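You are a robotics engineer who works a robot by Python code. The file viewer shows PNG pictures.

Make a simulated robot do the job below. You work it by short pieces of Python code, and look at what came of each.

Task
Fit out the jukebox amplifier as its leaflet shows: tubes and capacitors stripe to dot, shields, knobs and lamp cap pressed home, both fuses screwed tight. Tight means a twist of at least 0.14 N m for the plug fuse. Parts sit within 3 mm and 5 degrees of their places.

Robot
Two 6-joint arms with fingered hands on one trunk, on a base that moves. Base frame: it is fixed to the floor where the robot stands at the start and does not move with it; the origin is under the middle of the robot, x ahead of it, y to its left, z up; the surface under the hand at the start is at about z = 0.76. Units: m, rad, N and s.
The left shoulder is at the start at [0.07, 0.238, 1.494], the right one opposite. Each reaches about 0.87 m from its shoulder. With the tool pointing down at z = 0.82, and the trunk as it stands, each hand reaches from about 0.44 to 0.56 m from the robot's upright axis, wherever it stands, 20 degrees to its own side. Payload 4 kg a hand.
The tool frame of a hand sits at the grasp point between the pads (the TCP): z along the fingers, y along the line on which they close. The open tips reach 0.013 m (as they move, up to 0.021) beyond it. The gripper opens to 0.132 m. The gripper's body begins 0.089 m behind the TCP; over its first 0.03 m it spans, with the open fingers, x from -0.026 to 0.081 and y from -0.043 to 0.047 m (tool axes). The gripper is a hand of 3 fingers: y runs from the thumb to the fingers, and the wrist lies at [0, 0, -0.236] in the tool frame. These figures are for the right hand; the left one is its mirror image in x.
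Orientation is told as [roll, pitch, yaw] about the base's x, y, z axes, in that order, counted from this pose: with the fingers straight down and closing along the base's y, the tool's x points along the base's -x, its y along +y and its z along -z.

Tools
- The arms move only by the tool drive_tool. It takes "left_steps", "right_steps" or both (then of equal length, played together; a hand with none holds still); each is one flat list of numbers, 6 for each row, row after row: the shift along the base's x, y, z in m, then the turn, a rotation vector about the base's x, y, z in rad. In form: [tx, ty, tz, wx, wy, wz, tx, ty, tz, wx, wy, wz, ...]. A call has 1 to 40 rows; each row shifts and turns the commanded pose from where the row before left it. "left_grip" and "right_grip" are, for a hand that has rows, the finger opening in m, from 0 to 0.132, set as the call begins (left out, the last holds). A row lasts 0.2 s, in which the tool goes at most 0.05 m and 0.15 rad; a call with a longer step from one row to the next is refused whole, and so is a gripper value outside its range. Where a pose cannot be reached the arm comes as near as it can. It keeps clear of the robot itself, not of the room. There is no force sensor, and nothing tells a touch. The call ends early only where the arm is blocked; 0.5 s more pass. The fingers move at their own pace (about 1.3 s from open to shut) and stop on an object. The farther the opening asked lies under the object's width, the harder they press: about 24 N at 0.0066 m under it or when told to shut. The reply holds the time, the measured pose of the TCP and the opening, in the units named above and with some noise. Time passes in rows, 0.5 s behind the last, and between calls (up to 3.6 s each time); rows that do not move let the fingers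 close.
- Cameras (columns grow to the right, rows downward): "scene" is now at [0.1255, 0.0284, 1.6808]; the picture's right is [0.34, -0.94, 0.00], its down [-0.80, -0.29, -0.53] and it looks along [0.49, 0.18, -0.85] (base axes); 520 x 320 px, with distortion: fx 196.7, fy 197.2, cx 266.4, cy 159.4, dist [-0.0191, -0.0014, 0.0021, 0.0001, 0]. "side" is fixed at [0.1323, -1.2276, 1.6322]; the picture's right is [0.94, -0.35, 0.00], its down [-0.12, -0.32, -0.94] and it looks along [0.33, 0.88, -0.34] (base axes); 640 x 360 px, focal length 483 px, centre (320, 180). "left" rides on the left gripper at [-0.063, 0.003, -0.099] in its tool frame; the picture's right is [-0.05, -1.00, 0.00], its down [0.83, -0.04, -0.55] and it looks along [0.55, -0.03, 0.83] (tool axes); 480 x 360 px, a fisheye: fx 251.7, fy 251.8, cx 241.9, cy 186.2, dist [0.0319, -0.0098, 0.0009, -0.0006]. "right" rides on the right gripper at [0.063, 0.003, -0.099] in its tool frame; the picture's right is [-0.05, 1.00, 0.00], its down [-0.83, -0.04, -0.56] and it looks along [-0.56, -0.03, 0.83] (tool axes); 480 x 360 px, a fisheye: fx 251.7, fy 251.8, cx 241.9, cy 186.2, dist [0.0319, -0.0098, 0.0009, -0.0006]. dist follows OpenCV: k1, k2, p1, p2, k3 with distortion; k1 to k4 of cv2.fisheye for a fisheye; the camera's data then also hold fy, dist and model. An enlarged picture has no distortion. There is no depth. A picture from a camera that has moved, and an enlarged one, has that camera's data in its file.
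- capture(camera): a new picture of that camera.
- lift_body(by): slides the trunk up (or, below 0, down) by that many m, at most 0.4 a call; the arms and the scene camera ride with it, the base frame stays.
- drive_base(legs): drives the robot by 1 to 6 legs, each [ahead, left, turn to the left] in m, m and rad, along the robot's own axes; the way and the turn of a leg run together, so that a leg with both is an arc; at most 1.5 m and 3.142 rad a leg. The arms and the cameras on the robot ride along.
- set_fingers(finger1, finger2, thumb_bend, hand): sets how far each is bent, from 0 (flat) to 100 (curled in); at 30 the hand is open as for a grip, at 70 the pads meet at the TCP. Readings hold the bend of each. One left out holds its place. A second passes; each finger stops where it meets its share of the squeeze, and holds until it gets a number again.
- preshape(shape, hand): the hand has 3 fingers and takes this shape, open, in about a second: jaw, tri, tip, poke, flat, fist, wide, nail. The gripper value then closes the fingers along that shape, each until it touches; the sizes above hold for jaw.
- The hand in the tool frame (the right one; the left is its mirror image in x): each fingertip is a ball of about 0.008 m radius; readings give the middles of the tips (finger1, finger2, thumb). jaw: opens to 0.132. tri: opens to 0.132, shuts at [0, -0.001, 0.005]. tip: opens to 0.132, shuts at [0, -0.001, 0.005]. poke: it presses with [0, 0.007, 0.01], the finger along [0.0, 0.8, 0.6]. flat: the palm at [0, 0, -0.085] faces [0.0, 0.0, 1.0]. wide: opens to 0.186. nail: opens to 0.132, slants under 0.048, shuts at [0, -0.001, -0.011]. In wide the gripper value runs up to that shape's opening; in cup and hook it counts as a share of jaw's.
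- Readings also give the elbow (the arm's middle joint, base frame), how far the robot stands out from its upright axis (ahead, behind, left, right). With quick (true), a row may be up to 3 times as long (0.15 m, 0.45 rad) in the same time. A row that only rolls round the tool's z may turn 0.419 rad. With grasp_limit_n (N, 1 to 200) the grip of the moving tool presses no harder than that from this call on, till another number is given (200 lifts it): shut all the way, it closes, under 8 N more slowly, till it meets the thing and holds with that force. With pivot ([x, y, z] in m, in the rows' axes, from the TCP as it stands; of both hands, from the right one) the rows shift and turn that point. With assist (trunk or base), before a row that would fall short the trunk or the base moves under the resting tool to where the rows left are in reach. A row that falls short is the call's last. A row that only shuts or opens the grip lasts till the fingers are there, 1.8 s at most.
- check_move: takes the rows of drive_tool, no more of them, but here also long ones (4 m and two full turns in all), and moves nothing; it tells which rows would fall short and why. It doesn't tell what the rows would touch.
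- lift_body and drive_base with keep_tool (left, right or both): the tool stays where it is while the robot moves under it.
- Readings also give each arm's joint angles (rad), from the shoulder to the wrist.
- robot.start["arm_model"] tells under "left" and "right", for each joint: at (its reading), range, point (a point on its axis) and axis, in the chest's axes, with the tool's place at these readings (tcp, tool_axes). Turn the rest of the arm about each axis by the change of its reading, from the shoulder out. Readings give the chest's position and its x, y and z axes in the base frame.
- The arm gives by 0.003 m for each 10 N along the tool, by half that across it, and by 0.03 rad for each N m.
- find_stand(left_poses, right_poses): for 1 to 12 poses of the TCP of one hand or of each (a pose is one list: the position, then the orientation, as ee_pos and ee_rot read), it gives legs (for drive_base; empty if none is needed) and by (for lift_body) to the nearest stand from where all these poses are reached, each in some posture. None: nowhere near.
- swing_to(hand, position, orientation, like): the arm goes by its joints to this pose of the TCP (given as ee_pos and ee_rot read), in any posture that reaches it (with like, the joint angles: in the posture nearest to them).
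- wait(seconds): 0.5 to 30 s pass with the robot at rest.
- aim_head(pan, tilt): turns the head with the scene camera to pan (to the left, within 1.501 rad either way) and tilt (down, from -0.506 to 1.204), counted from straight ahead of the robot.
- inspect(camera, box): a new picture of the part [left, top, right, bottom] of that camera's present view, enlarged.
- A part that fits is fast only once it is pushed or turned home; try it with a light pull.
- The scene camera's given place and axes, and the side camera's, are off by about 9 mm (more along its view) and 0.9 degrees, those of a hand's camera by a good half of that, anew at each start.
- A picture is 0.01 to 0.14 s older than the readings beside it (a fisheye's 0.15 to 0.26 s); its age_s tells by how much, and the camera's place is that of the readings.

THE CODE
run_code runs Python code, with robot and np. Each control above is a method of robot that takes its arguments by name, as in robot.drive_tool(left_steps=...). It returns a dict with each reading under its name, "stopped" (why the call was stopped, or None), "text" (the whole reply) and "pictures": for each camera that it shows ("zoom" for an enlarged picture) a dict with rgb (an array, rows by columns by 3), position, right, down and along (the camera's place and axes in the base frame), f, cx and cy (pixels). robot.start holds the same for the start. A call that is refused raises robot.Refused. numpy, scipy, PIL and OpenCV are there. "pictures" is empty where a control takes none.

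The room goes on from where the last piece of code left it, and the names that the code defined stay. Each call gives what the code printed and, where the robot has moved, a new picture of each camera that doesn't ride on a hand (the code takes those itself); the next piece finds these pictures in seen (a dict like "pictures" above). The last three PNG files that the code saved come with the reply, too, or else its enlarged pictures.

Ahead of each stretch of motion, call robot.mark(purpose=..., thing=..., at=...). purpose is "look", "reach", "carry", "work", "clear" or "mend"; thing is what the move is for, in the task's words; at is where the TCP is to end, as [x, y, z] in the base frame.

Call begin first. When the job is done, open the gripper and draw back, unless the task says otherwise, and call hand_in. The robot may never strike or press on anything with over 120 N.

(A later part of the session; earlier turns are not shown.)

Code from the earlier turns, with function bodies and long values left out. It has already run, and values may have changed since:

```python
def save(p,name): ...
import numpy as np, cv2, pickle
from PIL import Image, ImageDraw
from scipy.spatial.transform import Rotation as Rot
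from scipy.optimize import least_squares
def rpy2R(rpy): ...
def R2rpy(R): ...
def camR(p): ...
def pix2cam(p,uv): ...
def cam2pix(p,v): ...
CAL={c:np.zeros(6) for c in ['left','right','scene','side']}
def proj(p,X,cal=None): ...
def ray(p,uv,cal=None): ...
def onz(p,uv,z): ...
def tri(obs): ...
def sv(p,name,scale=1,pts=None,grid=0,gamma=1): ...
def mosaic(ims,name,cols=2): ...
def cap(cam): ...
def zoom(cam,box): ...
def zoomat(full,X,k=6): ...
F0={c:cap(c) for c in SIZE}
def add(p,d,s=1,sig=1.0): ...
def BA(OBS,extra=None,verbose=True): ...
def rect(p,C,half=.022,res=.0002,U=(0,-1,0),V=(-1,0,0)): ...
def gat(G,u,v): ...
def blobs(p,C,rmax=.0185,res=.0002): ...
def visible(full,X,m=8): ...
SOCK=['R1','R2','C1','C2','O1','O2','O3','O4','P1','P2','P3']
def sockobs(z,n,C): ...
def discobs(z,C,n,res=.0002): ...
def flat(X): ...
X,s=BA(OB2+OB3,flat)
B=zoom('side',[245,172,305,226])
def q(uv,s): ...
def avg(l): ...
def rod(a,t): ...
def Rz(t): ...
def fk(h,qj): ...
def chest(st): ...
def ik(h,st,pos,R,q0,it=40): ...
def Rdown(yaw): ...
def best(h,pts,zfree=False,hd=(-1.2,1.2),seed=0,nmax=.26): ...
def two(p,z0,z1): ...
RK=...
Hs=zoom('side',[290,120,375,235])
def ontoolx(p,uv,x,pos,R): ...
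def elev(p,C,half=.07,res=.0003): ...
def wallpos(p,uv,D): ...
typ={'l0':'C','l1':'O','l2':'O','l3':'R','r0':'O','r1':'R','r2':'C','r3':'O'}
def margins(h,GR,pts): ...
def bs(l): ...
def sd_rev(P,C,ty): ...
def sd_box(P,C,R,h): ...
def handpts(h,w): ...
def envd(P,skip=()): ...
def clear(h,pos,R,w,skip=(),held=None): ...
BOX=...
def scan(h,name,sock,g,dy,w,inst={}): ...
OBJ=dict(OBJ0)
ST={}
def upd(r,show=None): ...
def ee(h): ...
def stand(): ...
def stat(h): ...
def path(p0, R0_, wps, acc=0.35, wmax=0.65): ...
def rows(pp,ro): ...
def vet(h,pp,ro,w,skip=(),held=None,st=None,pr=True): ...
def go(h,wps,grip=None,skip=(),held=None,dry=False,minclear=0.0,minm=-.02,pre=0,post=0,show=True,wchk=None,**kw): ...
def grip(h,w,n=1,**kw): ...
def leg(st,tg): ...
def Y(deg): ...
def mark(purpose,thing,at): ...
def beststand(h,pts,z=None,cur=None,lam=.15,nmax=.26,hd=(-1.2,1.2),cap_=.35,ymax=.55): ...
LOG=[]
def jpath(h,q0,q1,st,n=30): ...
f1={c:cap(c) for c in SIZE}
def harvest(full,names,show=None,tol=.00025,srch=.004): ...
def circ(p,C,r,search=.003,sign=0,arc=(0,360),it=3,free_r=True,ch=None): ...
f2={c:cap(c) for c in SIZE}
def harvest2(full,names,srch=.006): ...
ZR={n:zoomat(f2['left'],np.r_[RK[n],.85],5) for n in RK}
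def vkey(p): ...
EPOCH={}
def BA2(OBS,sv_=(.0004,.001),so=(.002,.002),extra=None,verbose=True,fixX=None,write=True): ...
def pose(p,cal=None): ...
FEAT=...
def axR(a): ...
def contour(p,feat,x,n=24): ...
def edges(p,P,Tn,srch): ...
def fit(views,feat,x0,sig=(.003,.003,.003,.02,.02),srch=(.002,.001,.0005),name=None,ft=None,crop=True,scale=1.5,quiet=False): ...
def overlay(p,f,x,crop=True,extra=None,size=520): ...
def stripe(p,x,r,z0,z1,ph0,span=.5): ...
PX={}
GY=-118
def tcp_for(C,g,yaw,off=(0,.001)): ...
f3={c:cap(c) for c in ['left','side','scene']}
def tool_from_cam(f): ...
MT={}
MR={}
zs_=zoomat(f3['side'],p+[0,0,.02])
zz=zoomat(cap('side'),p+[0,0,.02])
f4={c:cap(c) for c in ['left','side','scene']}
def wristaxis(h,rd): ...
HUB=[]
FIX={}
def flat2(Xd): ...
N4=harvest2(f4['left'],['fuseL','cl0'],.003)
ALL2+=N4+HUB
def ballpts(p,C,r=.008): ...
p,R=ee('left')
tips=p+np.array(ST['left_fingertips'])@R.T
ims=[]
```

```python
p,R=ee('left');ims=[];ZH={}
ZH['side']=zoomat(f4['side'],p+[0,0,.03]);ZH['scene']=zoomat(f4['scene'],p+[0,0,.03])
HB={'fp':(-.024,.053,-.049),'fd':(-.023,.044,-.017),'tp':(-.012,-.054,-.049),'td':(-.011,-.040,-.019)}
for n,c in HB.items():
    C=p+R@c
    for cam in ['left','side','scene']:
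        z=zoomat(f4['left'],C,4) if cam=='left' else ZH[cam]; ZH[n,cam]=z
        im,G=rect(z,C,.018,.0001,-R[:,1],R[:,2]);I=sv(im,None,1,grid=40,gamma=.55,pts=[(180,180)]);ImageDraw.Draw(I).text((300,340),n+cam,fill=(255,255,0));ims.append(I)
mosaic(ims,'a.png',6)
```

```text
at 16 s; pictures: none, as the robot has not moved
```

View /workdir/runs/start0/a.png

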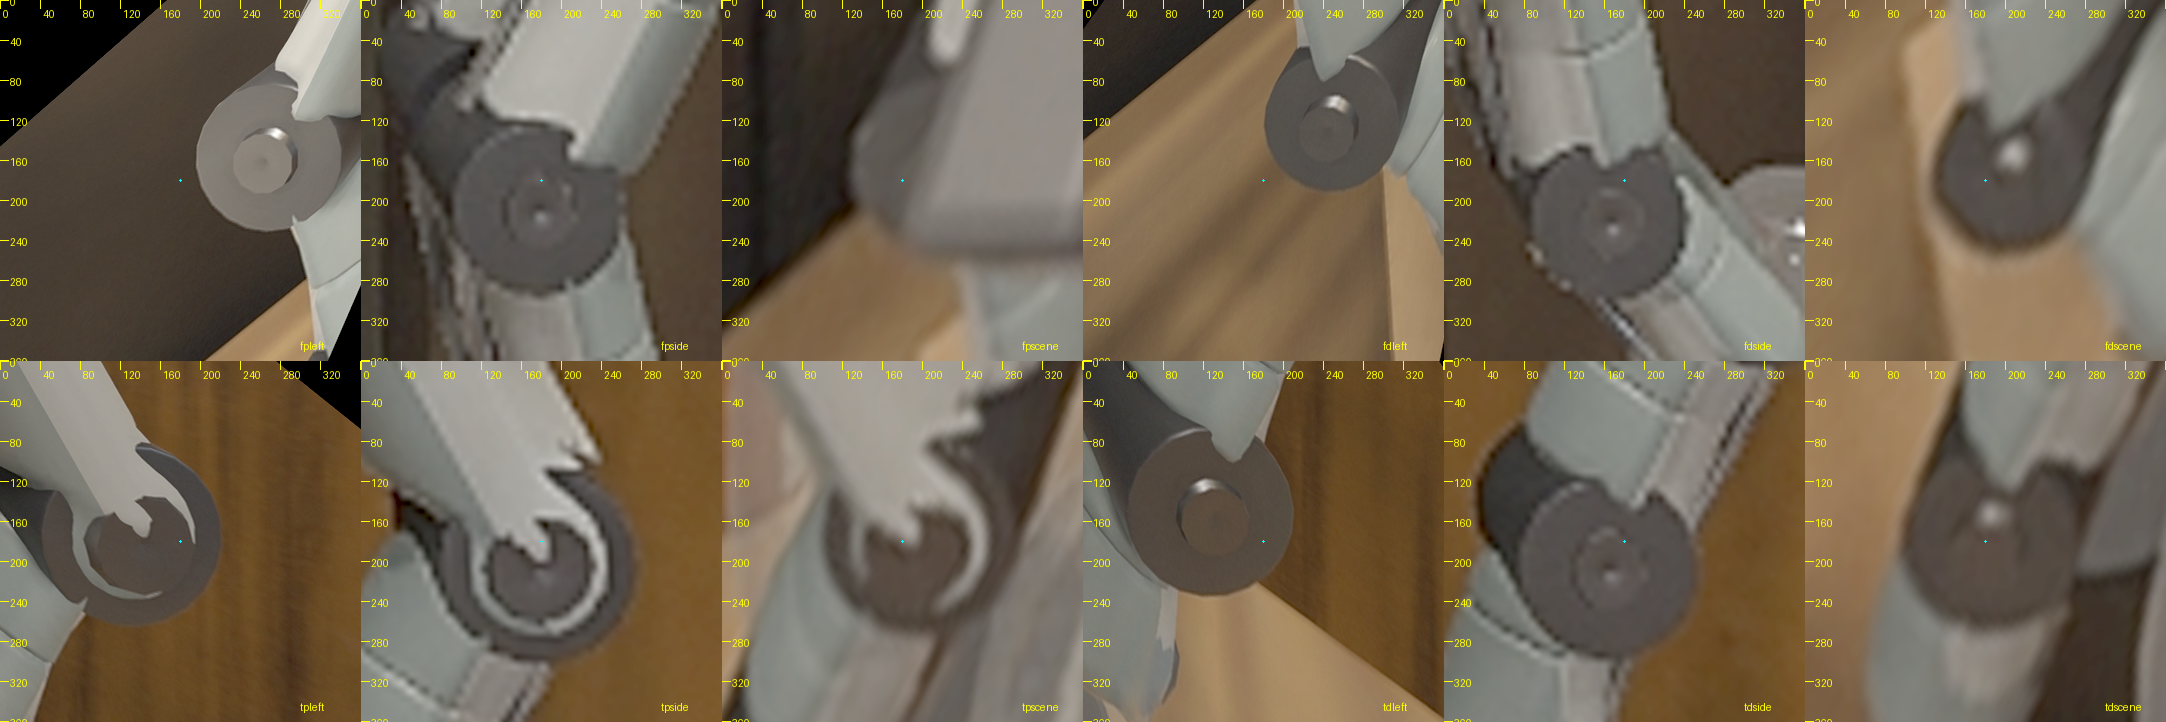

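```python
HO=[]
for (n,cam),uv in {('fp','left'):(268,158),('fp','side'):(176,211),('fd','left'):(248,123),('fd','side'):(167,223),('fd','scene'):(203,179),('tp','left'):(131,177),('tp','side'):(183,209),('tp','scene'):(192,182),('td','left'):(127,151),('td','side'):(165,207),('td','scene'):(182,182)}.items():
    z=ZH[n,cam];C=p+R@HB[n];im,G=rect(z,C,.018,.0001,-R[:,1],R[:,2]);X['h'+n]=C
    HO.append((z,'h'+n,proj(z,gat(G,*uv))[0],2. if cam=='left' else .5))
def scaled(OB,k):
    out=[]
    for pp_,n,uv,sg in OB:
        if pp_['cam'] in('left','right'):
            v=pix2cam(pp_,uv)[0];t=np.arccos(v[2]);t2=t/(1+k);v2=np.r_[v[:2]/np.sin(t)*np.sin(t2),np.cos(t2)];uv=cam2pix(pp_,v2)[0]
        out.append((pp_,n,uv,sg))
    return out
for k in [0,.005,.01,.02,-.01]:
    print(k);s=BA2(scaled(ALL2+HO,k),(.0004,.001),(1e-6,1e-6),flat2,2 if k==0 else 1,write=False)
    if k==0:
        OB=ALL2+HO;res=s.fun[:2*len(OB)].reshape(-1,2);print([(o[0]['cam'],o[1],r.round(1)) for o,r in zip(OB,res) if abs(r).max()>1])
        nm=sorted({o[1] for o in OB});PP=dict(zip(nm,s.x[-3*len(nm):].reshape(-1,3)))
        for n in HB: print(n,R.T@(PP['h'+n]-p))
        print(PP['R1'],PP['knobL'],[(PP[n]-FIX[n])*1000 for n in FIX])
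```

```text
0
chi2 51.9 obs rms 0.28
  left [-1.9 -2.8  8.9 -6.6 -5.5  2. ]
  right [-1.1 -2.6  5.2 -2.8 -4.3 -3.2]
  scene [  4.7   8.6  -0.9   3.2 -13.5  14.4]
  side [ 0.  -1.7  0.7 -9.3 -0.2  2.1]
  odo [[0.0, 0.0, -0.0], [-0.0, -0.0, 0.0]]
   left 0 [ 0.02  0.34  0.18  0.45 -0.28  0.89]
   left 0 [-0.06 -0.05 -0.89  0.03  0.07 -0.48]
   left 1 [ 0.07  0.06  0.25  0.5  -0.   -0.55]
   left 1 [-0.22 -0.77 -0.08 -0.72  0.4   0.11]
   right 0 [ 0.   -0.2  -0.03 -0.59 -0.39 -0.28]
   right 0 [-0.    0.17 -0.02  0.36  0.28  0.3 ]
   scene 1 [-0.02  0.05  0.    0.27  0.1   0.23]
   scene 1 [ 0.01 -0.03  0.02 -0.27 -0.06 -0.05]
   scene 0 [ 0.02  0.   -0.02  0.02 -0.02 -0.01]
   scene 0 [ 0.   -0.01 -0.    0.01 -0.   -0.13]
   side 0 [ 0.  0.  0. -0.  0. -0.]
[('left', 'hfd', array([-1.2,  0.4]))]
fp [-0.0191  0.0524 -0.0439]
fd [-0.0179  0.044  -0.0104]
tp [-0.009  -0.0548 -0.0452]
td [-0.0072 -0.0392 -0.0146]
[0.5788 0.1411 0.8461] [0.326  0.6515 0.7834] [array([0.1432, 0.1026, 0.8344]), array([ 0.2556, -0.1092, -0.1688])]
0.005
chi2 49.5 obs rms 0.30
  left [-2.4 -3.1  7.1 -6.2 -3.   2. ]
  right [-1.1 -2.5  3.4 -3.8 -2.4 -3.1]
  scene [  5.1   8.5   0.4   3.5 -14.   13.8]
  side [ 0.8 -1.6  2.9 -9.1 -0.8  1.6]
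  odo [[0.0, 0.0, -0.0], [-0.0, -0.0, 0.0]]
0.01
chi2 59.5 obs rms 0.36
  left [-3.  -3.5  5.2 -5.7 -0.6  2. ]
  right [-1.  -2.5  1.7 -4.8 -0.5 -2.9]
  scene [  5.3   8.4   1.7   3.8 -14.4  13.4]
  side [ 1.5 -1.   5.4 -8.6 -1.2  1.2]
  odo [[0.0, -0.0, -0.0], [-0.0, 0.0, 0.0]]
0.02
chi2 110.4 obs rms 0.56
  left [-4.  -4.1  1.6 -4.5  4.4  2.2]
  right [-0.8 -2.5 -1.7 -6.5  3.  -2.4]
  scene [  5.8   8.1   4.6   4.2 -15.2  12.6]
  side [ 2.7  0.4 10.7 -7.6 -2.1  0.4]
  odo [[0.0, -0.0, -0.0], [-0.0, 0.0, 0.0]]
-0.01
chi2 91.8 obs rms 0.38
  left [ -0.7  -2.   12.3  -7.7 -10.8   1.5]
  right [-1.  -2.7  8.9 -1.1 -7.8 -3.1]
  scene [  3.6   8.9  -3.2   2.8 -12.4  15.4]
  side [-1.5 -1.4 -4.1 -9.5  0.8  2.7]
  odo [[0.0, 0.0, 0.0], [-0.0, -0.0, -0.0]]
at 16 s; pictures: none, as the robot has not moved
```

```python
pH,RH=p.copy(),R.copy()
def flat3(Xd): return np.r_[flat2(Xd),[((RH.T@(Xd['h'+n]-pH))[0]-x)/.0007 for n,x in [('fd',-.0198),('fp',-.0205),('td',-.0085),('tp',-.0098)]]]
ALL2=ALL2+HO
s=BA2(ALL2,(.0004,.001),(1e-6,1e-6),flat3,2)
for n in HB: print(n,RH.T@(X['h'+n]-pH))
for n in SOCK+['F1','F2','knobL','fuseL','cl0']: print(n,X[n])
ZT0=.7595;ZC=X['R1'][2]-.016;ZRK=.7795
def handpts(h,w):
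    yt=w/2+.008;out=[]
    for x,sg in [(.012,1),(-.012,1),(0,-1)]:
        J=[np.array([.032,-.087]),np.array([min(.054,.040+yt*.45),-.046]),np.array([.0195+.7*yt,-.014]),np.array([yt,.005])];rr=[.011,.011,.010,.0085]
        for k in range(3):
            for t in np.linspace(0,1,5):
                q_=J[k]*(1-t)+J[k+1]*t;out.append([x,sg*q_[0],q_[1],rr[k]*(1-t)+rr[k+1]*t])
    for y in np.linspace(-.02,.02,3):
        for z in [-.105,-.12]: out.append([0,y,z,.027])
    for z in [-.15,-.18]: out.append([0,0,z,.032])
    out.append([0,0,-.236,.05]);out+=[[.068,.003,-.10,.018],[.045,0,-.108,.008]];out=np.array(out)
    if h=='left': out[:,0]*=-1
    return out
dz=-.008
for n in list(OBJ): OBJ[n]=(OBJ[n][0],OBJ[n][1]+[0,0,dz])
for n in list(BOX): BOX[n]=(np.array(BOX[n][0])+[0,0,dz],)+BOX[n][1:]
FEAT['R'][2]=('c',.0298,.0155,'front');FEAT['O'][2]=('c',.0298,.0152,'front')
for n in RK:
    x,ims=fit([ZR[n]],FEAT[typ[n]],np.r_[PX[n][:2],ZRK],sig=(.003,.003,1e-5,1e-4,1e-4),srch=(.002,.001,.0005));PX[n]=x;OBJ[n]=(typ[n],x[:3].copy())
C=PX['r1'][:3]
V=[zoomat(f4['left'],C+[0,0,.06],4),zoomat(f4['side'],C+[0,0,.05]),zoomat(f4['scene'],C+[0,0,.05])]
x,_=fit(V,FEAT['R'],C,sig=(.003,.003,.003,.005,.005),name='a.png');sv(V[0],'b.png')
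```

```text
chi2 55.1 obs rms 0.28
  left [-2.  -3.6  8.2 -9.2 -5.1  2.6]
  right [-0.9 -2.5  5.1 -2.7 -4.2 -3.2]
  scene [  4.9   8.4  -0.4   3.1 -13.6  14.5]
  side [ 0.2 -1.6  1.9 -9.2 -0.4  2.2]
  odo [[-0.0, 0.0, -0.0], [-0.0, -0.0, -0.0]]
   left 0 [ 0.05  0.27  0.12  0.28 -0.43  1.06]
   left 0 [-0.14 -0.15 -1.03 -0.17  0.22 -0.48]
   left 1 [ 0.12  0.01  0.41  0.52 -0.07 -0.66]
   left 1 [-0.23 -1.01 -0.1  -0.79  0.4   0.1 ]
   right 0 [ 0.08 -0.13 -0.05 -0.43 -0.43 -0.25]
   right 0 [-0.08  0.11 -0.    0.23  0.32  0.27]
   scene 1 [-0.02  0.02 -0.01  0.09  0.12  0.11]
   scene 1 [ 0.01 -0.03  0.02 -0.27 -0.1  -0.03]
   scene 0 [ 0.01  0.01 -0.01  0.06  0.01  0.02]
   scene 0 [-0.01 -0.    0.    0.05  0.04 -0.1 ]
   side 0 [ 0.  0.  0. -0.  0. -0.]
fp [-0.0203  0.0525 -0.0444]
fd [-0.0191  0.044  -0.011 ]
tp [-0.0099 -0.0547 -0.0457]
td [-0.0082 -0.039  -0.0151]
R1 [0.5787 0.141  0.8465]
R2 [0.5903 0.079  0.8466]
C1 [0.6019 0.0182 0.8465]
C2 [ 0.613  -0.0408  0.8466]
O1 [0.4758 0.2284 0.8465]
O2 [0.4887 0.1596 0.8465]
O3 [0.5017 0.0907 0.8465]
O4 [0.5147 0.0221 0.8465]
P1 [ 0.5275 -0.0396  0.8465]
P2 [ 0.5381 -0.0956  0.8466]
P3 [ 0.5487 -0.1516  0.8465]
F1 [0.3923 0.2125 0.8504]
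F2 [0.4053 0.1438 0.8504]
knobL [0.326  0.651  0.7839]
fuseL [0.428  0.6036 0.7956]
cl0 [0.5414 0.6425 0.8568]
fit [0.5408 0.6428 0.7795] tilt deg [ 0. -0.] sd [0.07 0.07 0.01] [0.01 0.01] [('left', 55, 0.69)]
fit [0.6074 0.6654 0.7795] tilt deg [-0.  0.] sd [0.06 0.06 0.01] [0.01 0.01] [('left', 76, 0.71)]
fit [0.6736 0.688  0.7795] tilt deg [ 0. -0.] sd [0.06 0.06 0.01] [0.01 0.01] [('left', 77, 0.82)]
fit [0.7397 0.7108 0.7795] tilt deg [-0.  0.] sd [0.06 0.06 0.01] [0.01 0.01] [('left', 92, 0.7)]
fit [0.5651 0.5741 0.7795] tilt deg [0. 0.] sd [0.05 0.05 0.01] [0.01 0.01] [('left', 81, 0.58)]
fit [0.6304 0.597  0.7795] tilt deg [ 0. -0.] sd [0.06 0.05 0.01] [0.01 0.01] [('left', 78, 0.64)]
fit [0.6968 0.6205 0.7795] tilt deg [ 0. -0.] sd [0.07 0.08 0.01] [0.01 0.01] [('left', 57, 0.63)]
fit [0.7629 0.6427 0.7795] tilt deg [0. 0.] sd [0.06 0.06 0.01] [0.01 0.01] [('left', 79, 0.73)]
fit [0.6308 0.5968 0.7799] tilt deg [-0.29  0.25] sd [0.09 0.09 0.13] [0.08 0.06] [('left', 66, 0.61), ('side', 84, 0.65), ('scene', 78, 0.44)]
at 16 s; pictures: a.png, b.png
```

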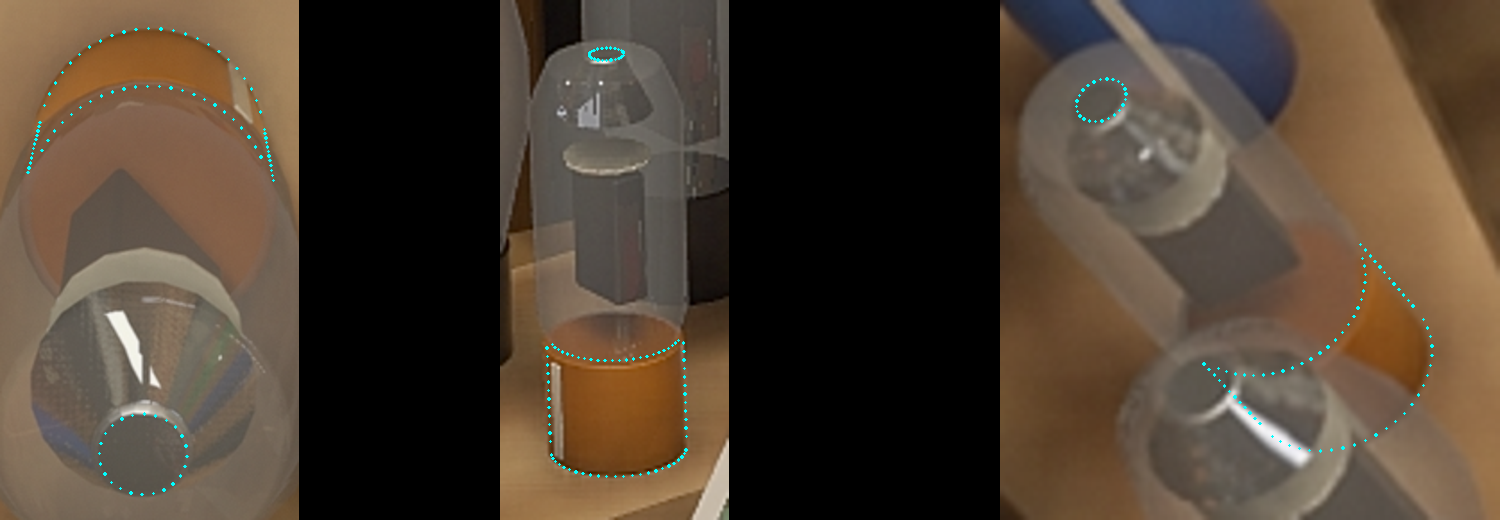

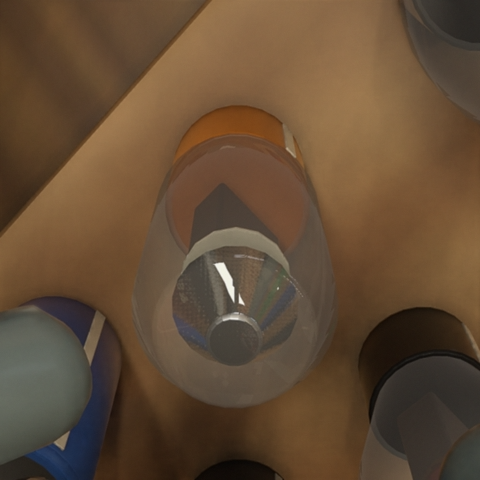

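```python
gz={'O':.0775+.005,'R':.080+.005,'C':.066+.005}
OBJ0=dict(OBJ)
def scan(h,name,sock,g,dy,w,yaws=range(-150,-20,10)):
    ty,C=OBJ[name]; res=[]
    for yaw in yaws:
        a=min(clear(h,C+[0,0,g+u],Y(yaw),w,skip=(name,)) for u in(0,.02,.04))
        b=min(clear(h,X[sock]+[0,0,g+u],Y(yaw+dy),w,skip=(name,)) for u in(0,.02,.04))
        res.append('%d:%.0f%s/%.0f%s'%(yaw,a[0]*1000,a[1],b[0]*1000,b[1]))
    print(name,sock,' '.join(res))
for n,s_,w in [('r1','R1',.046),('l3','R2',.046),('r2','C1',.044),('l0','C2',.044),('r3','O1',.055),('l2','O2',.055),('l1','O3',.055),('r0','O4',.055)]:
    scan('left',n,s_,gz[typ[n]],-8.3,w); OBJ[n]=(typ[n],X[s_].copy())
OBJ=dict(OBJ0)
pg=np.array([.6307,.597,.7797+gz['R']])
mark('reach','first rectifier tube',pg)
r=go('left',[(pg+[0,0,.04],Y(GY),.06,.01),(pg,Y(GY),.05)],skip=('r1',))
print(robot.check_move(left_steps=[0.]*6)['text'])
def look(C,cams=('left','side','scene'),k=4):
    global FF
    FF={c:cap(c) for c in cams};return [zoomat(FF[c],C,k if c in('left','right') else 6) for c in cams]
V=look(PX['r1'][:3]+[0,0,.06],k=2.5)
x,_=fit(V,FEAT['R'],PX['r1'][:3],sig=(.003,.003,.003,.005,.005))
p,R=ee('left');print('tube in tool',R.T@(x[:3]+axR(x[3:])@[0,0,.08]-p))
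mosaic([sv(v,None,1.5,gamma=.8) for v in V],'a.png',3)
```

```text
r1 R1 -150:2l1/12tr1 -140:7l1/13tr1 -130:14l1/15tr1 -120:19r2/18tr1 -110:14r2/21tr1 -100:10r0/25tr1 -90:3r0/30tr1 -80:-1r0/32tr1 -70:-3r0/27tr1 -60:-1r0/23tr1 -50:4r0/19tr1 -40:11r0/15tr1 -30:14l1/13tr1
l3 R2 -150:-1r3/1r1 -140:-1r3/4r1 -130:3r3/10r1 -120:9r3/16r1 -110:15r3/22r1 -100:10l2/28r1 -90:4l2/34r1 -80:-0l2/38r1 -70:-2l2/33r1 -60:0l2/27r1 -50:5l2/21r1 -40:11l2/15r1 -30:18l2/9r1
r2 C1 -150:-3l2/-5l3 -140:3l2/-0l3 -130:10l2/6l3 -120:9r3/13l3 -110:3r3/20l3 -100:-3r3/27l3 -90:-7r3/33l3 -80:-7r3/37l3 -70:-4r3/31l3 -60:-7r3/26l3 -50:-6r3/20l3 -40:-2r3/14l3 -30:5r3/7l3
l0 C2 -150:-5r0/-2r2 -140:-4r0/2r2 -130:1r0/6tr2 -120:7r0/8tr2 -110:4l1/10tr2 -100:-3l1/14tr2 -90:-7l1/18tr2 -80:-7l1/23tr2 -70:-4l1/28tr2 -60:-7l1/25r2 -50:-6l1/19r2 -40:-1l1/13r2 -30:5l1/7r2
r3 O1 -150:37l2/26tr1 -140:31l2/21tr1 -130:26l2/17tr1 -120:24l2/14tr1 -110:24l2/12tr1 -100:28l2/10tr1 -90:33l2/10tr1 -80:36wall/10tr1 -70:35wall/11tr1 -60:36wall/10tr1 -50:38wall/10tr1 -40:38wall/11tr1 -30:30wall/12tr1
l2 O2 -150:41l1/-2r3 -140:35l1/3r3 -130:29l1/10r3 -120:22l1/17r3 -110:16l1/19r1 -100:8l1/17tr1 -90:2l1/13tr1 -80:-3l1/11tr1 -70:-5l1/12tr1 -60:-2l1/14tr1 -50:3l1/12tr1 -40:10l1/11tr1 -30:17l1/11r3
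l1 O3 -150:42r0/-2l2 -140:48r0/3l2 -130:53r0/10l2 -120:51r0/17l2 -110:52r0/17l3 -100:54r0/17l3 -90:60r0/20l3 -80:53r0/18l3 -70:46r0/17l3 -60:39r0/20r1 -50:33r0/22r1 -40:27r0/17l2 -30:25r0/11l2
r0 O4 -150:54leaflet/-2l1 -140:54leaflet/3l1 -130:55leaflet/10l1 -120:54leaflet/17l1 -110:54leaflet/22r2 -100:56leaflet/21r2 -90:60leaflet/22r2 -80:65leaflet/22r2 -70:68rack/21r2 -60:68rack/21r2 -50:65leaflet/23l1 -40:59leaflet/17l1 -30:57leaflet/11l1
rows 7 margins [1.18 0.55 0.24 2.02 0.72 2.57] clear 17.5 mm r2 row 7
t 18.3 left [0.6333 0.5975 0.8604] [   0.      0.   -118.09] w 0.0473 q [ 0.22  0.66  0.    0.73  0.73 -1.13 -0.44] stand [-0.0153  0.3126 -0.578   1.4938]
   tips [[-0.0121, 0.0317, 0.0043], [0.0124, 0.0324, 0.0053], [-0.0003, -0.0331, 0.0037]] [55.0, 55.0, 56.0]
   err mm [ 2.6  0.5 -4.3] rot deg [ 0.    0.   -0.09]
every row is in reach
left fingertips at the last pose, as now bent (base frame): [[0.656, 0.573, 0.857], [0.668, 0.594, 0.857], [0.604, 0.614, 0.858]]
fit [0.631  0.5967 0.7801] tilt deg [ 0.34 -0.17] sd [0.08 0.07 0.16] [0.07 0.06] [('left', 83, 0.72), ('side', 85, 0.39), ('scene', 65, 0.4)]
tube in tool [-0.0023 -0.0016  0.0003]
at 18 s; pictures: scene, side
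```

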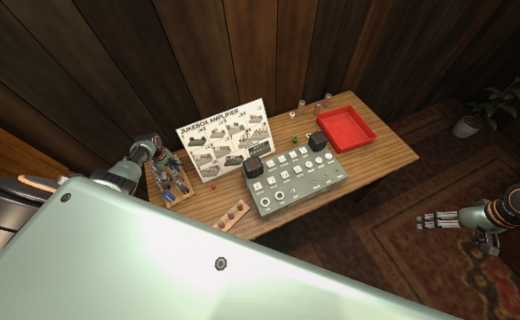

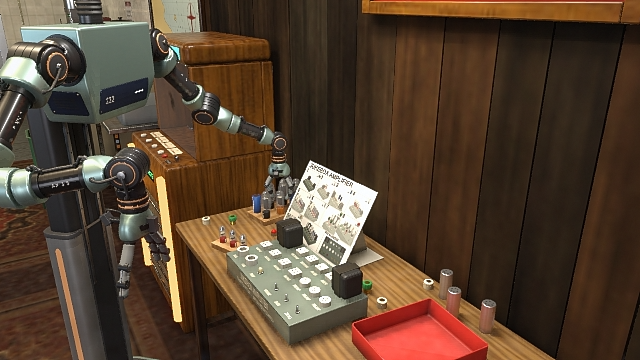

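```python
import re
CMD={}
def cmdpose(h):
    t=robot.check_move(**{h+'_steps':[0.]*6})['text'];tp=np.array(eval(re.search(r'(\[\[.*\]\])',t).group(1)));p,R=ee(h)
    return (tp-np.array(ST[h+'_fingertips'])@R.T).mean(0),R
def go(h,wps,grip=None,skip=(),held=None,dry=False,minclear=0.0,minm=-.02,pre=0,post=1,show=True,wchk=None,acc=.3,**kw):
    p,R=CMD[h]; pp,ro=path(p,R,wps,acc); w=wchk if wchk is not None else (ST[h+'_gripper_width'] if grip is None or held else grip)
    m,c=vet(h,pp,ro,w,skip,held)
    if dry: return pp,ro
    assert c>=minclear and m>=minm,'vet failed'
    rw=np.r_[np.zeros((pre,6)),rows(pp,ro),np.zeros((post,6))]; assert len(rw)<=40,len(rw)
    a={h+'_steps':[float(x) for x in rw.ravel()]}
    if grip is not None: a[h+'_grip']=float(grip)
    r=robot.drive_tool(**a,**kw); upd(r); CMD[h]=(pp[-1].copy(),ro[-1].as_matrix())
    if r.get('stopped'): print(r['text']); CMD[h]=cmdpose(h)
    if show: stat(h); print('   err mm',((ee(h)[0]-pp[-1])*1000).round(1),'rot deg',np.degrees(Rot.from_matrix(ee(h)[1]@ro[-1].as_matrix().T).as_rotvec()).round(2))
    return r
def nudge(h,d,rv=(0,0,0),n=2,post=1,grip=None,pivot=None,show=True,**kw):
    p,R=CMD[h];d=np.array(d,float);rv=np.array(rv,float);Rn=Rot.from_rotvec(rv).as_matrix()
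    if pivot is not None: d=d+(Rn@(p-pivot)-(p-pivot))
    rw=np.r_[np.tile(np.r_[d,rv]/n,(n,1)),np.zeros((post,6))];a={h+'_steps':[float(x) for x in rw.ravel()]}
    if grip is not None: a[h+'_grip']=float(grip)
    p0=ee(h)[0];r=upd(robot.drive_tool(**a,**kw));CMD[h]=(p+d,Rn@R)
    if r.get('stopped'): print(r['text']); CMD[h]=cmdpose(h)
    if show: stat(h);print('   moved mm',((ee(h)[0]-p0)*1000).round(1),'asked',(d*1000).round(1),'err',((ee(h)[0]-CMD[h][0])*1000).round(1),'rot',np.degrees(Rot.from_matrix(ee(h)[1]@CMD[h][1].T).as_rotvec()).round(2))
    return r
CMD['left']=(cmdpose('left')[0],Y(GY));print(CMD['left'][0])
c0=FF['left']['position']
nudge('left',R@[-.0023,-.0014,0])
V=look(PX['r1'][:3]+[0,0,.06],k=2.5);print((FF['left']['position']-c0)*1000)
x,_=fit(V,FEAT['R'],PX['r1'][:3],sig=(.003,.003,.003,.005,.005))
p,R=ee('left');print('tube in tool',R.T@(x[:3]+axR(x[3:])@[0,0,.08]-p))
mosaic([sv(v,None,1.3,gamma=.8) for v in V],'c.png',3)
```

```text
[0.6336 0.5985 0.8618]
t 19.0 left [0.6312 0.5961 0.8626] [   0.      0.   -118.03] w 0.0473 q [ 0.2   0.66  0.    0.75  0.73 -1.13 -0.43] stand [-0.0153  0.3126 -0.578   1.4938]
   tips [[-0.0121, 0.0317, 0.0043], [0.0124, 0.0324, 0.0053], [-0.0003, -0.0331, 0.0037]] [55.0, 55.0, 56.0]
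   moved mm [-2.1 -1.4  2.2] asked [-2.3 -1.4  0. ] err [-0.  -1.1  0.8] rot [ 0.    0.   -0.03]
[-1.  -2.1  1.1]
fit [0.6307 0.5969 0.78  ] tilt deg [-0.04  0.3 ] sd [0.09 0.12 0.14] [0.1  0.09] [('left', 59, 0.51), ('side', 87, 0.54), ('scene', 81, 0.58)]
tube in tool [ 0.0007 -0.0005  0.0026]
at 19 s; pictures: scene, side
```

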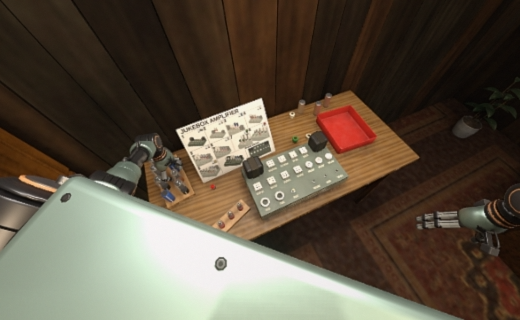

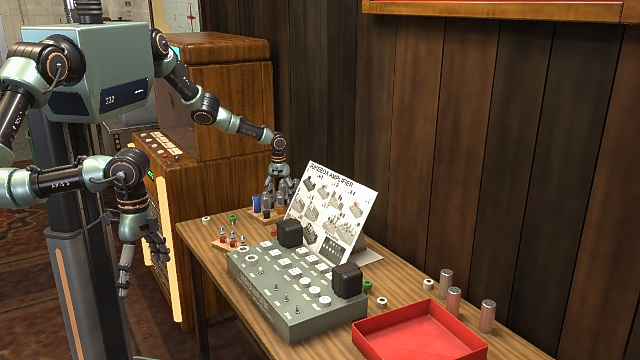

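```python
MS={'left':[],'right':[]}
def addmount(f,rd):
    h=f['cam'];p=np.array(rd[h+'_ee_pos']);R=rpy2R(rd[h+'_ee_rot']);MS[h].append((R.T@(f['position']-p),R.T@camR(f)))
    MT[h]=np.mean([m[0] for m in MS[h]],0);MR[h]=Rot.from_matrix(np.array([m[1] for m in MS[h]])).mean().as_matrix()
byclock={l['clock']:l for l in LOG}
print(list(byclock))
for f,t in [(F0,0.0),(f1,11.6),(f2,14.2),(f4,16.5),(FF,19.0)]:
    for h in MS:
        if h in f: addmount(f[h],byclock[t])
for h in MS: print(h,MT[h],[m[0].round(4) for m in MS[h]],MR[h].T)
def toolpose(f):
    h=f['cam'];t,Rc=pose(f);c=CAL[h];Rn=Rc@Rot.from_rotvec(c[3:]).as_matrix().T;tn=t-Rn@c[:3];R=Rn@MR[h].T;return tn-R@MT[h],R
x1,_=fit(V[:1],FEAT['R'],np.r_[x[:2],.7799],sig=(.003,.003,1e-4,.001,.001))
p,R=toolpose(FF['left']);print(p,'tube in tool',R.T@(x1[:3]+[0,0,.08]-p),R.T@(x[:3]+[0,0,.08]-p))
mosaic([sv(v,None,1.3,gamma=.8) for v in V],'a.png',3)
```

```text
[0.0, 4.9, 11.6, 14.2, 15.9, 16.5, 18.3, 19.0]
left [-0.0625  0.0029 -0.0991] [array([-0.0623,  0.0024, -0.1   ]), array([-0.0628,  0.0034, -0.0994]), array([-0.0631,  0.0021, -0.0991]), array([-0.062 ,  0.0032, -0.0987]), array([-0.0622,  0.0036, -0.0982])] [[-0.0528 -0.9986  0.0008]
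 [ 0.8306 -0.0443 -0.5552]
 [ 0.5544 -0.0286  0.8317]]
right [ 0.0623  0.0035 -0.0999] [array([ 0.0626,  0.0031, -0.1007]), array([ 0.0621,  0.0036, -0.0995]), array([ 0.0622,  0.0039, -0.0995])] [[-0.0512  0.9987  0.0012]
 [-0.8308 -0.042  -0.5549]
 [-0.5542 -0.0294  0.8319]]
fit [0.6319 0.596  0.7799] tilt deg [ 0.   -0.03] sd [0.07 0.07 0.1 ] [0.05 0.05] [('left', 68, 0.66)]
[0.6319 0.5959 0.8616] tube in tool [ 0.0001 -0.0001  0.0018] [ 0.0004 -0.0016  0.0017]
at 19 s; pictures: none, as the robot has not moved
```

```python
r=grip('left',0.0,1);print(r['text'][-300:])
V=look(PX['r1'][:3]+[0,0,.06],k=2.5)
x,_=fit(V[1:],FEAT['R'],PX['r1'][:3],sig=(.003,.003,.003,.02,.02))
x1,_=fit(V[:1],FEAT['R'],np.r_[x[:2],.7799],sig=(.003,.003,1e-4,.02,.02))
p,R=toolpose(FF['left']);print(p,'tube in tool',R.T@(x1[:3]+axR(x1[3:])@[0,0,.08]-p))
mosaic([sv(v,None,1.3,gamma=.8) for v in V],'grip1.png',3)
```

```text
t 20.3 left [0.6313 0.5962 0.8624] [   0.      0.   -118.03] w 0.0273 q [ 0.2   0.66  0.    0.75  0.73 -1.13 -0.43] stand [-0.0153  0.3126 -0.578   1.4937]
   tips [[-0.0117, 0.0206, 0.0053], [0.012, 0.0227, 0.0051], [0.0006, -0.0213, 0.0045]] [62.0, 61.0, 62.0]
.316]
trunk travel left (down, up): [-0.94, 0.0]
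robot x, y, heading: [-0.0153, 0.3126, -0.578]
stands out: [0.446, 0.244, 0.64, 0.561]
chest position: [-0.0088, 0.3116, 1.4937]
chest axes: [[0.8369, -0.5473, -0.0019], [0.5473, 0.8369, -0.0003], [0.0017, -0.0008, 1.0]]
head pan, tilt: [0.342, 1.014]
fit [0.6305 0.5975 0.7798] tilt deg [-0.03 -0.26] sd [0.19 0.21 0.2 ] [0.24 0.25] [('side', 81, 0.35), ('scene', 65, 0.62)]
fit [0.6318 0.5961 0.7799] tilt deg [-0.9  -1.37] sd [0.11 0.08 0.1 ] [0.12 0.27] [('left', 59, 0.8)]
[0.632  0.596  0.8615] tube in tool [ 0.0002 -0.0026  0.0016]
at 20 s; pictures: scene, side
```

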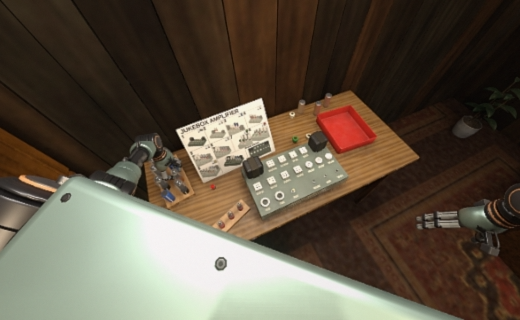

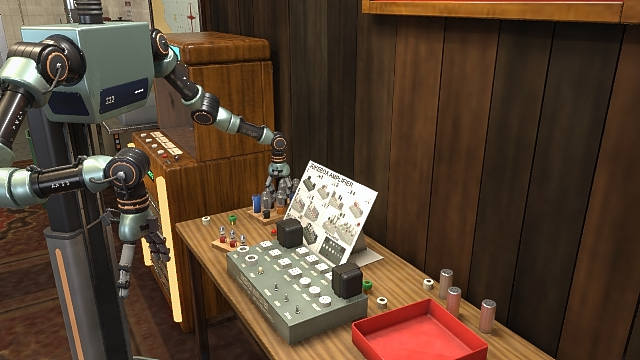

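View /workdir/runs/start0/grip1.png

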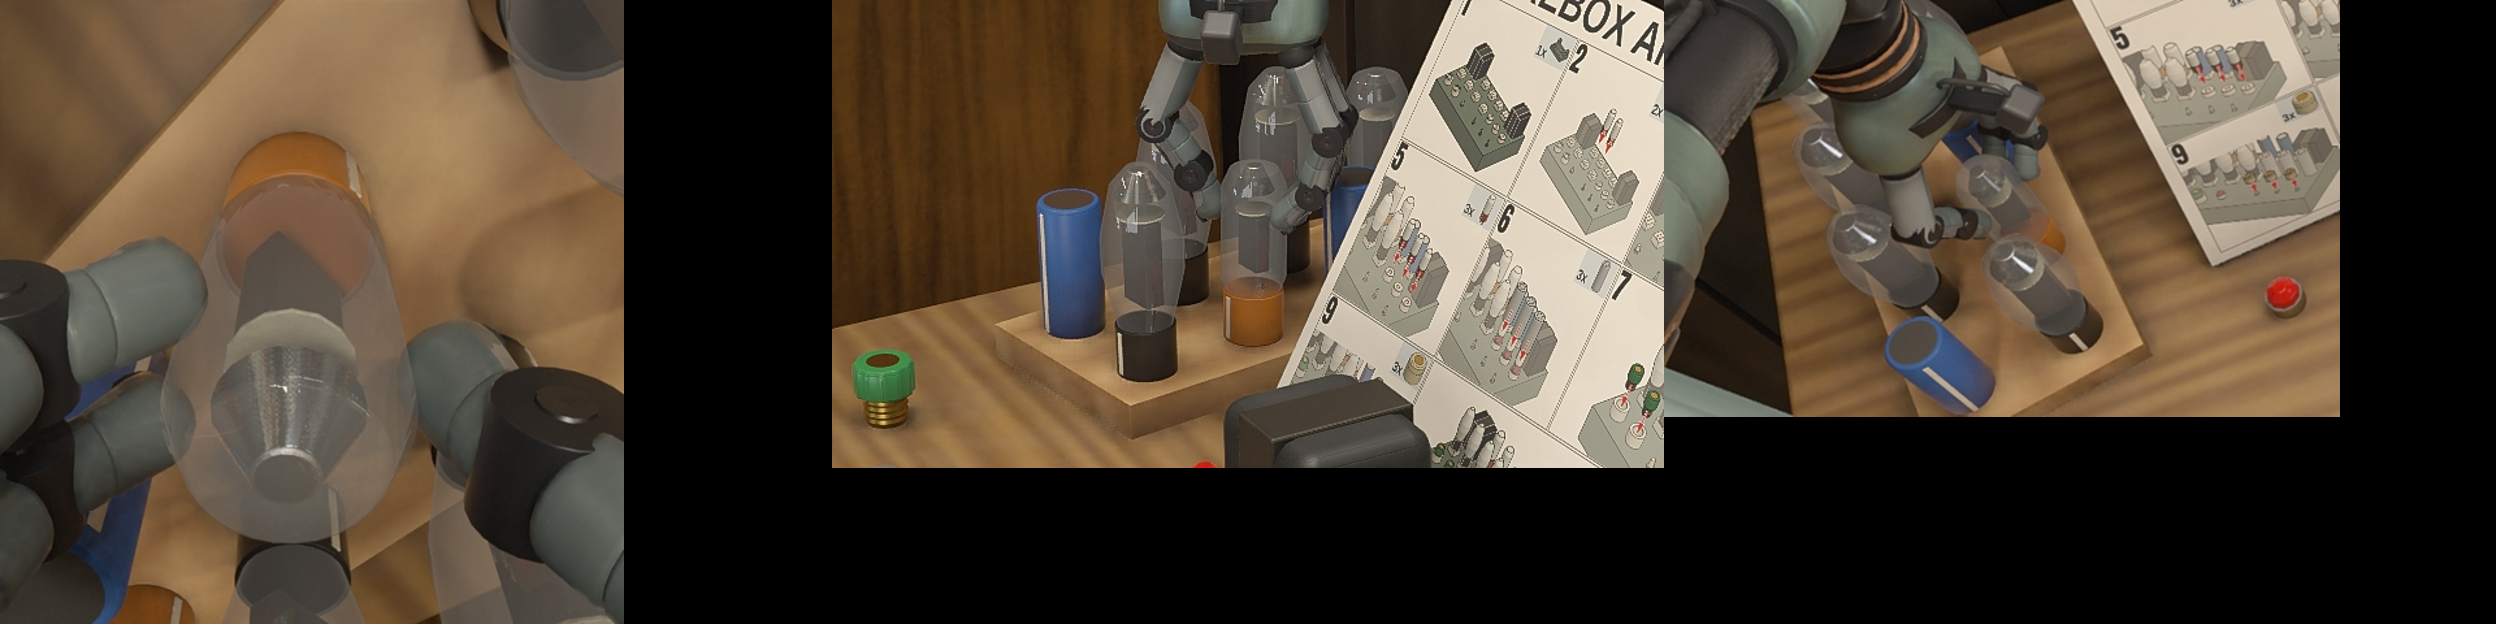

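```python
def mosaic(ims,name,cols=2,maxw=1800):
    rowsI=[ims[i:i+cols] for i in range(0,len(ims),cols)];W=max(sum(i.width for i in r) for r in rowsI);Hh=sum(max(i.height for i in r) for r in rowsI)
    M=Image.new('RGB',(W,Hh));y=0
    for r in rowsI:
        x=0
        for i in r: M.paste(i,(x,y));x+=i.width
        y+=max(i.height for i in r)
    s=min(1,maxw/W,1400/Hh)
    if s<1: M=M.resize((int(W*s),int(Hh*s)),Image.LANCZOS)
    M.save(name)
def dimfit(views,feat,x,k,srch=(.002,.001,.0005),sig=.002):
    f=list(feat[k]);nn=2 if f[0]=='c' else 2
    idx=[1,2] if f[0]=='c' else [3,4]; v0=np.array([f[i] for i in idx],float);v=v0.copy()
    def mk(v):
        g=list(f)
        for i,a in zip(idx,v): g[i]=a
        return [tuple(g)]
    for s_ in srch:
        E=[edges(p,*contour(p,mk(v),xx)[:2],s_) for p,xx in zip(views,x)]
        res=lambda v:np.r_[np.concatenate([((proj(p,contour(p,mk(v),xx)[0])-e[0])*e[1]).sum(1)[e[2]]/np.hypot(.35,e[4]*.00008) for p,xx,e in zip(views,x,E)]),(v-v0)/sig]
        S=least_squares(res,v,loss='cauchy',x_scale=.001);v=S.x
    print(feat[k],'->',np.round(v,5),'inl',np.mean(abs(S.fun)<1.5).round(2),len(S.fun));return mk(v)[0]
FR=[('c',0.0004,.016,'low'),('s',.003,.027,.016,.016),('c',.1005,.004,'all'),('c',.084,.011,'front'),('c',.075,.0099,'front'),('s',.045,.085,.0178,.0178),('s',.086,.098,.0102,.005)]
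xr=np.r_[.6307,.597,.7799,0,0]
zl=zoomat(f4['left'],xr[:3]+[0,0,.06],5);zsd=zoomat(cap('side'),xr[:3]+[0,0,.06])
mosaic([overlay(ZR['l3'],FR,PX['l3'],size=800),overlay(B,FR,xr,size=800),overlay(V[0],FR,x1,size=800),overlay(V[0],FR,np.r_[x1[:3],0,0],size=800)],'a.png',4)
```

```text
at 20 s; pictures: a.png
```

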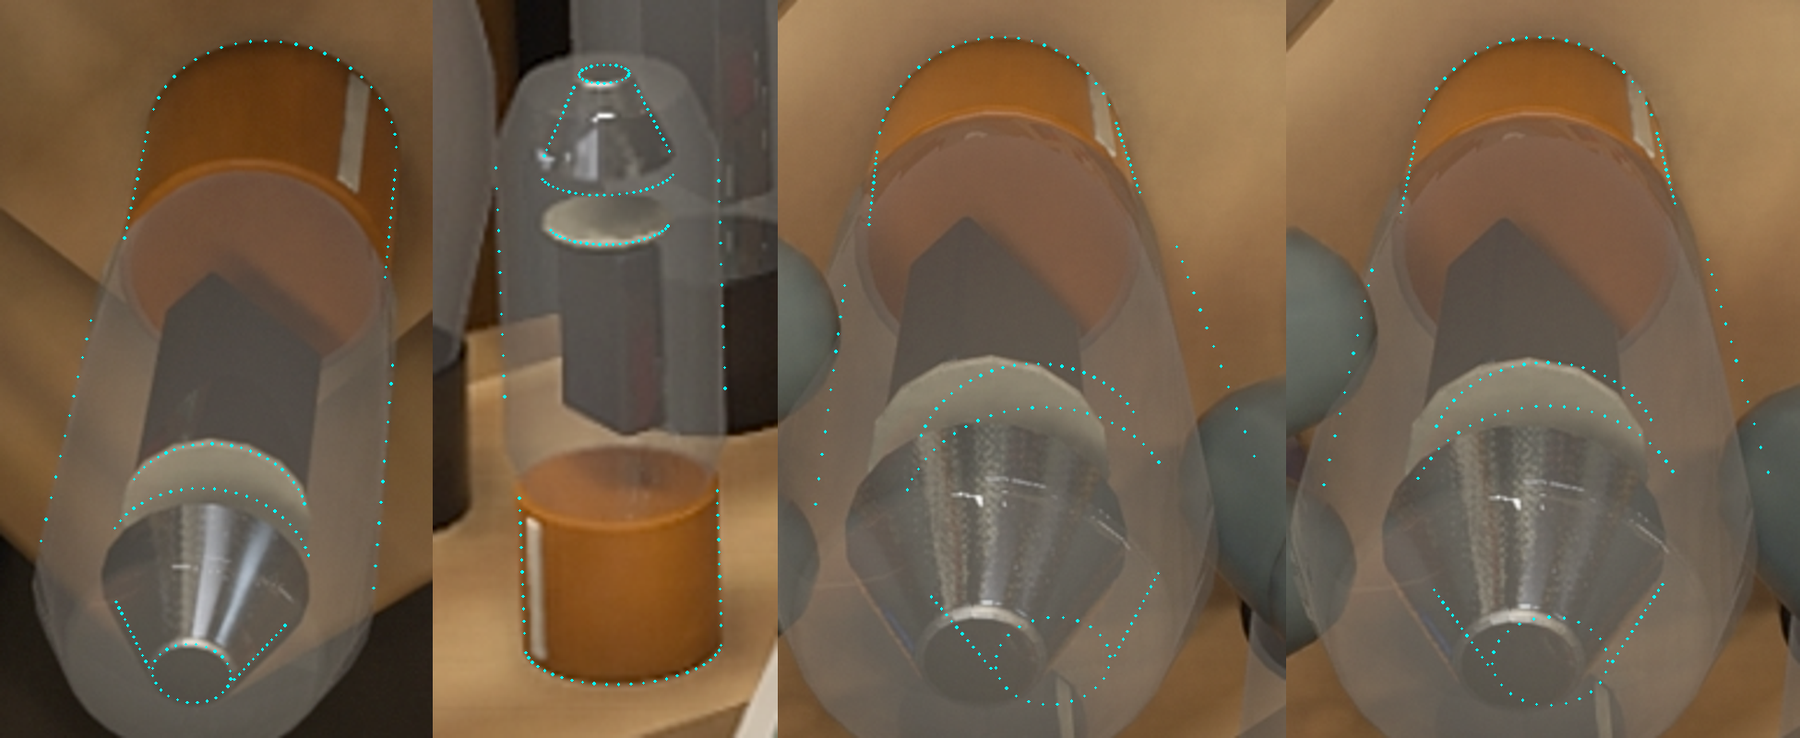

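```python
FR=[('c',0.0004,.016,'low'),('s',.003,.027,.016,.016),('c',.1005,.004,'all'),('c',.0855,.0108,'front'),('c',.075,.0102,'front'),('s',.045,.085,.0172,.0172),('c',.0295,.016,'front')]
vs=[ZR['l3'],ZR['r1'],B];xs=[PX['l3'],PX['r1'],xr]
for k in range(len(FR)): dimfit(vs,FR,xs,k,srch=(.0008,.0005))
FEAT['R']=FR[:6]
def fitms(views,feat,x0,offs=(0,),**kw):
    return fit(views,feat,x0,**kw)
x1,ims=fit(V[:1],FEAT['R'],np.r_[x1[:3],.005,.01],sig=(.003,.003,1e-4,.02,.02),srch=(.001,.0006,.0004))
p,R=toolpose(FF['left']);print('tube in tool',R.T@(x1[:3]+axR(x1[3:])@[0,0,.08]-p),stripe(V[0],x1,.0162,.005,.024,np.radians(199)))
mosaic([overlay(V[0],FEAT['R'],x1,size=700)],'a.png',1)
```

```text
('c', 0.0004, 0.016, 'low') -> [0.0003 0.0159] inl 0.85 72
('s', 0.003, 0.027, 0.016, 0.016) -> [0.0162 0.016 ] inl 0.8 56
('c', 0.1005, 0.004, 'all') -> [0.1009 0.004 ] inl 0.85 60
('c', 0.0855, 0.0108, 'front') -> [0.0863 0.0107] inl 0.79 62
('c', 0.075, 0.0102, 'front') -> [0.0744 0.0099] inl 0.84 69
('s', 0.045, 0.085, 0.0172, 0.0172) -> [0.0176 0.018 ] inl 0.83 63
('c', 0.0295, 0.016, 'front') -> [0.0306 0.0162] inl 0.55 60
fit [0.6317 0.5962 0.7799] tilt deg [0.33 0.72] sd [0.1  0.09 0.1 ] [0.07 0.08] [('left', 99, 0.73)]
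tube in tool [0.0002 0.0007 0.0015] (195.1, 4.0, 38)
at 20 s; pictures: a.png
```

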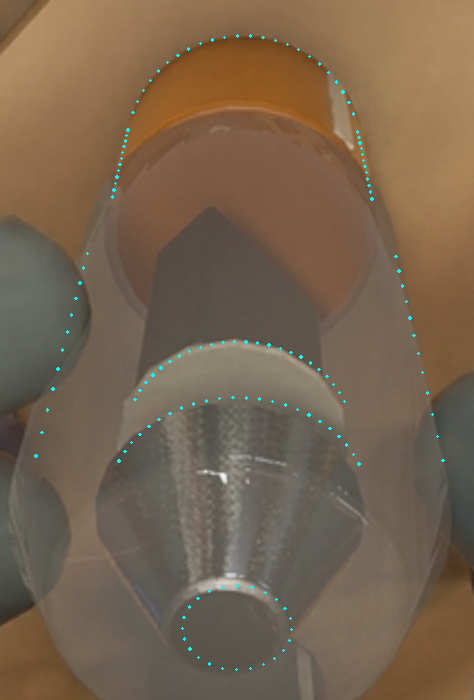

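```python
FEAT['R']=[('c',0.0003,.016,'low'),('s',.003,.027,.016,.016),('c',.1009,.004,'all'),('c',.0863,.0107,'front'),('c',.0744,.0100,'front'),('s',.045,.085,.0177,.0177)]
INH=dict(t=R.T@(x1[:3]-p),a=R.T@axR(x1[3:])[:,2])
def predict(f):
    p,R=toolpose(f);C=p+R@INH['t'];a=R@INH['a'];return np.r_[C,-np.arcsin(a[1]),np.arcsin(a[0])]
def setinh(f,x):
    p,R=toolpose(f);INH.update(t=R.T@(x[:3]-p),a=R.T@axR(x[3:])[:,2]);print('in hand',(INH['t']*1000).round(2),np.degrees(INH['a'][:2]).round(2))
mark('carry','first rectifier tube',X['R1']+[0,0,.082])
p0=CMD['left'][0]
r=go('left',[(p0+[0,0,.02],None,.03),(p0+[0,0,.05],None,.06)],skip=('r1','rack'),held=('R',.082))
FF={c:cap(c) for c in ['left','side','scene']};xp=predict(FF['left'])
V=look(xp[:3]+[0,0,.04],k=2.5)
x1,i1=fit(V[:1],FEAT['R'],xp,sig=(.002,.002,.0005,.02,.02),srch=(.001,.0006,.0004));setinh(FF['left'],x1)
x,i2=fit(V[1:],FEAT['R'],x1)
zz=zoomat(FF['side'],x[:3]);im=elev(zz,x[:3]+[0,0,-.005],.04,.000125)
mosaic(i1+i2+[sv(im,None,1,grid=40,gamma=.8)],'a.png',4)
```

```text
rows 7 margins [1.25 0.6  0.22 2.07 0.75 2.55] clear 8.3 mm table row 0
t 22.1 left [0.6313 0.5969 0.91  ] [   0.      0.   -118.03] w 0.0267 q [ 0.07  0.77  0.    1.03  0.81 -1.26 -0.3 ] stand [-0.0153  0.3126 -0.578   1.4938]
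   tips [[-0.0117, 0.0206, 0.0053], [0.012, 0.0227, 0.0051], [0.0006, -0.0213, 0.0045]] [62.0, 61.0, 62.0]
   err mm [ 0.1 -0.3 -1.8] rot deg [ 0.    0.   -0.03]
fit [0.6309 0.5968 0.8291] tilt deg [0.15 0.96] sd [0.1  0.11 0.34] [0.11 0.11] [('left', 70, 0.77)]
in hand [-0.15 -0.35 81.41] [0.37 0.91]
fit [0.6309 0.5977 0.8307] tilt deg [0.38 1.86] sd [0.18 0.18 0.12] [0.14 0.15] [('side', 117, 0.67), ('scene', 127, 0.7)]
at 22 s; pictures: scene, side, a.png
```

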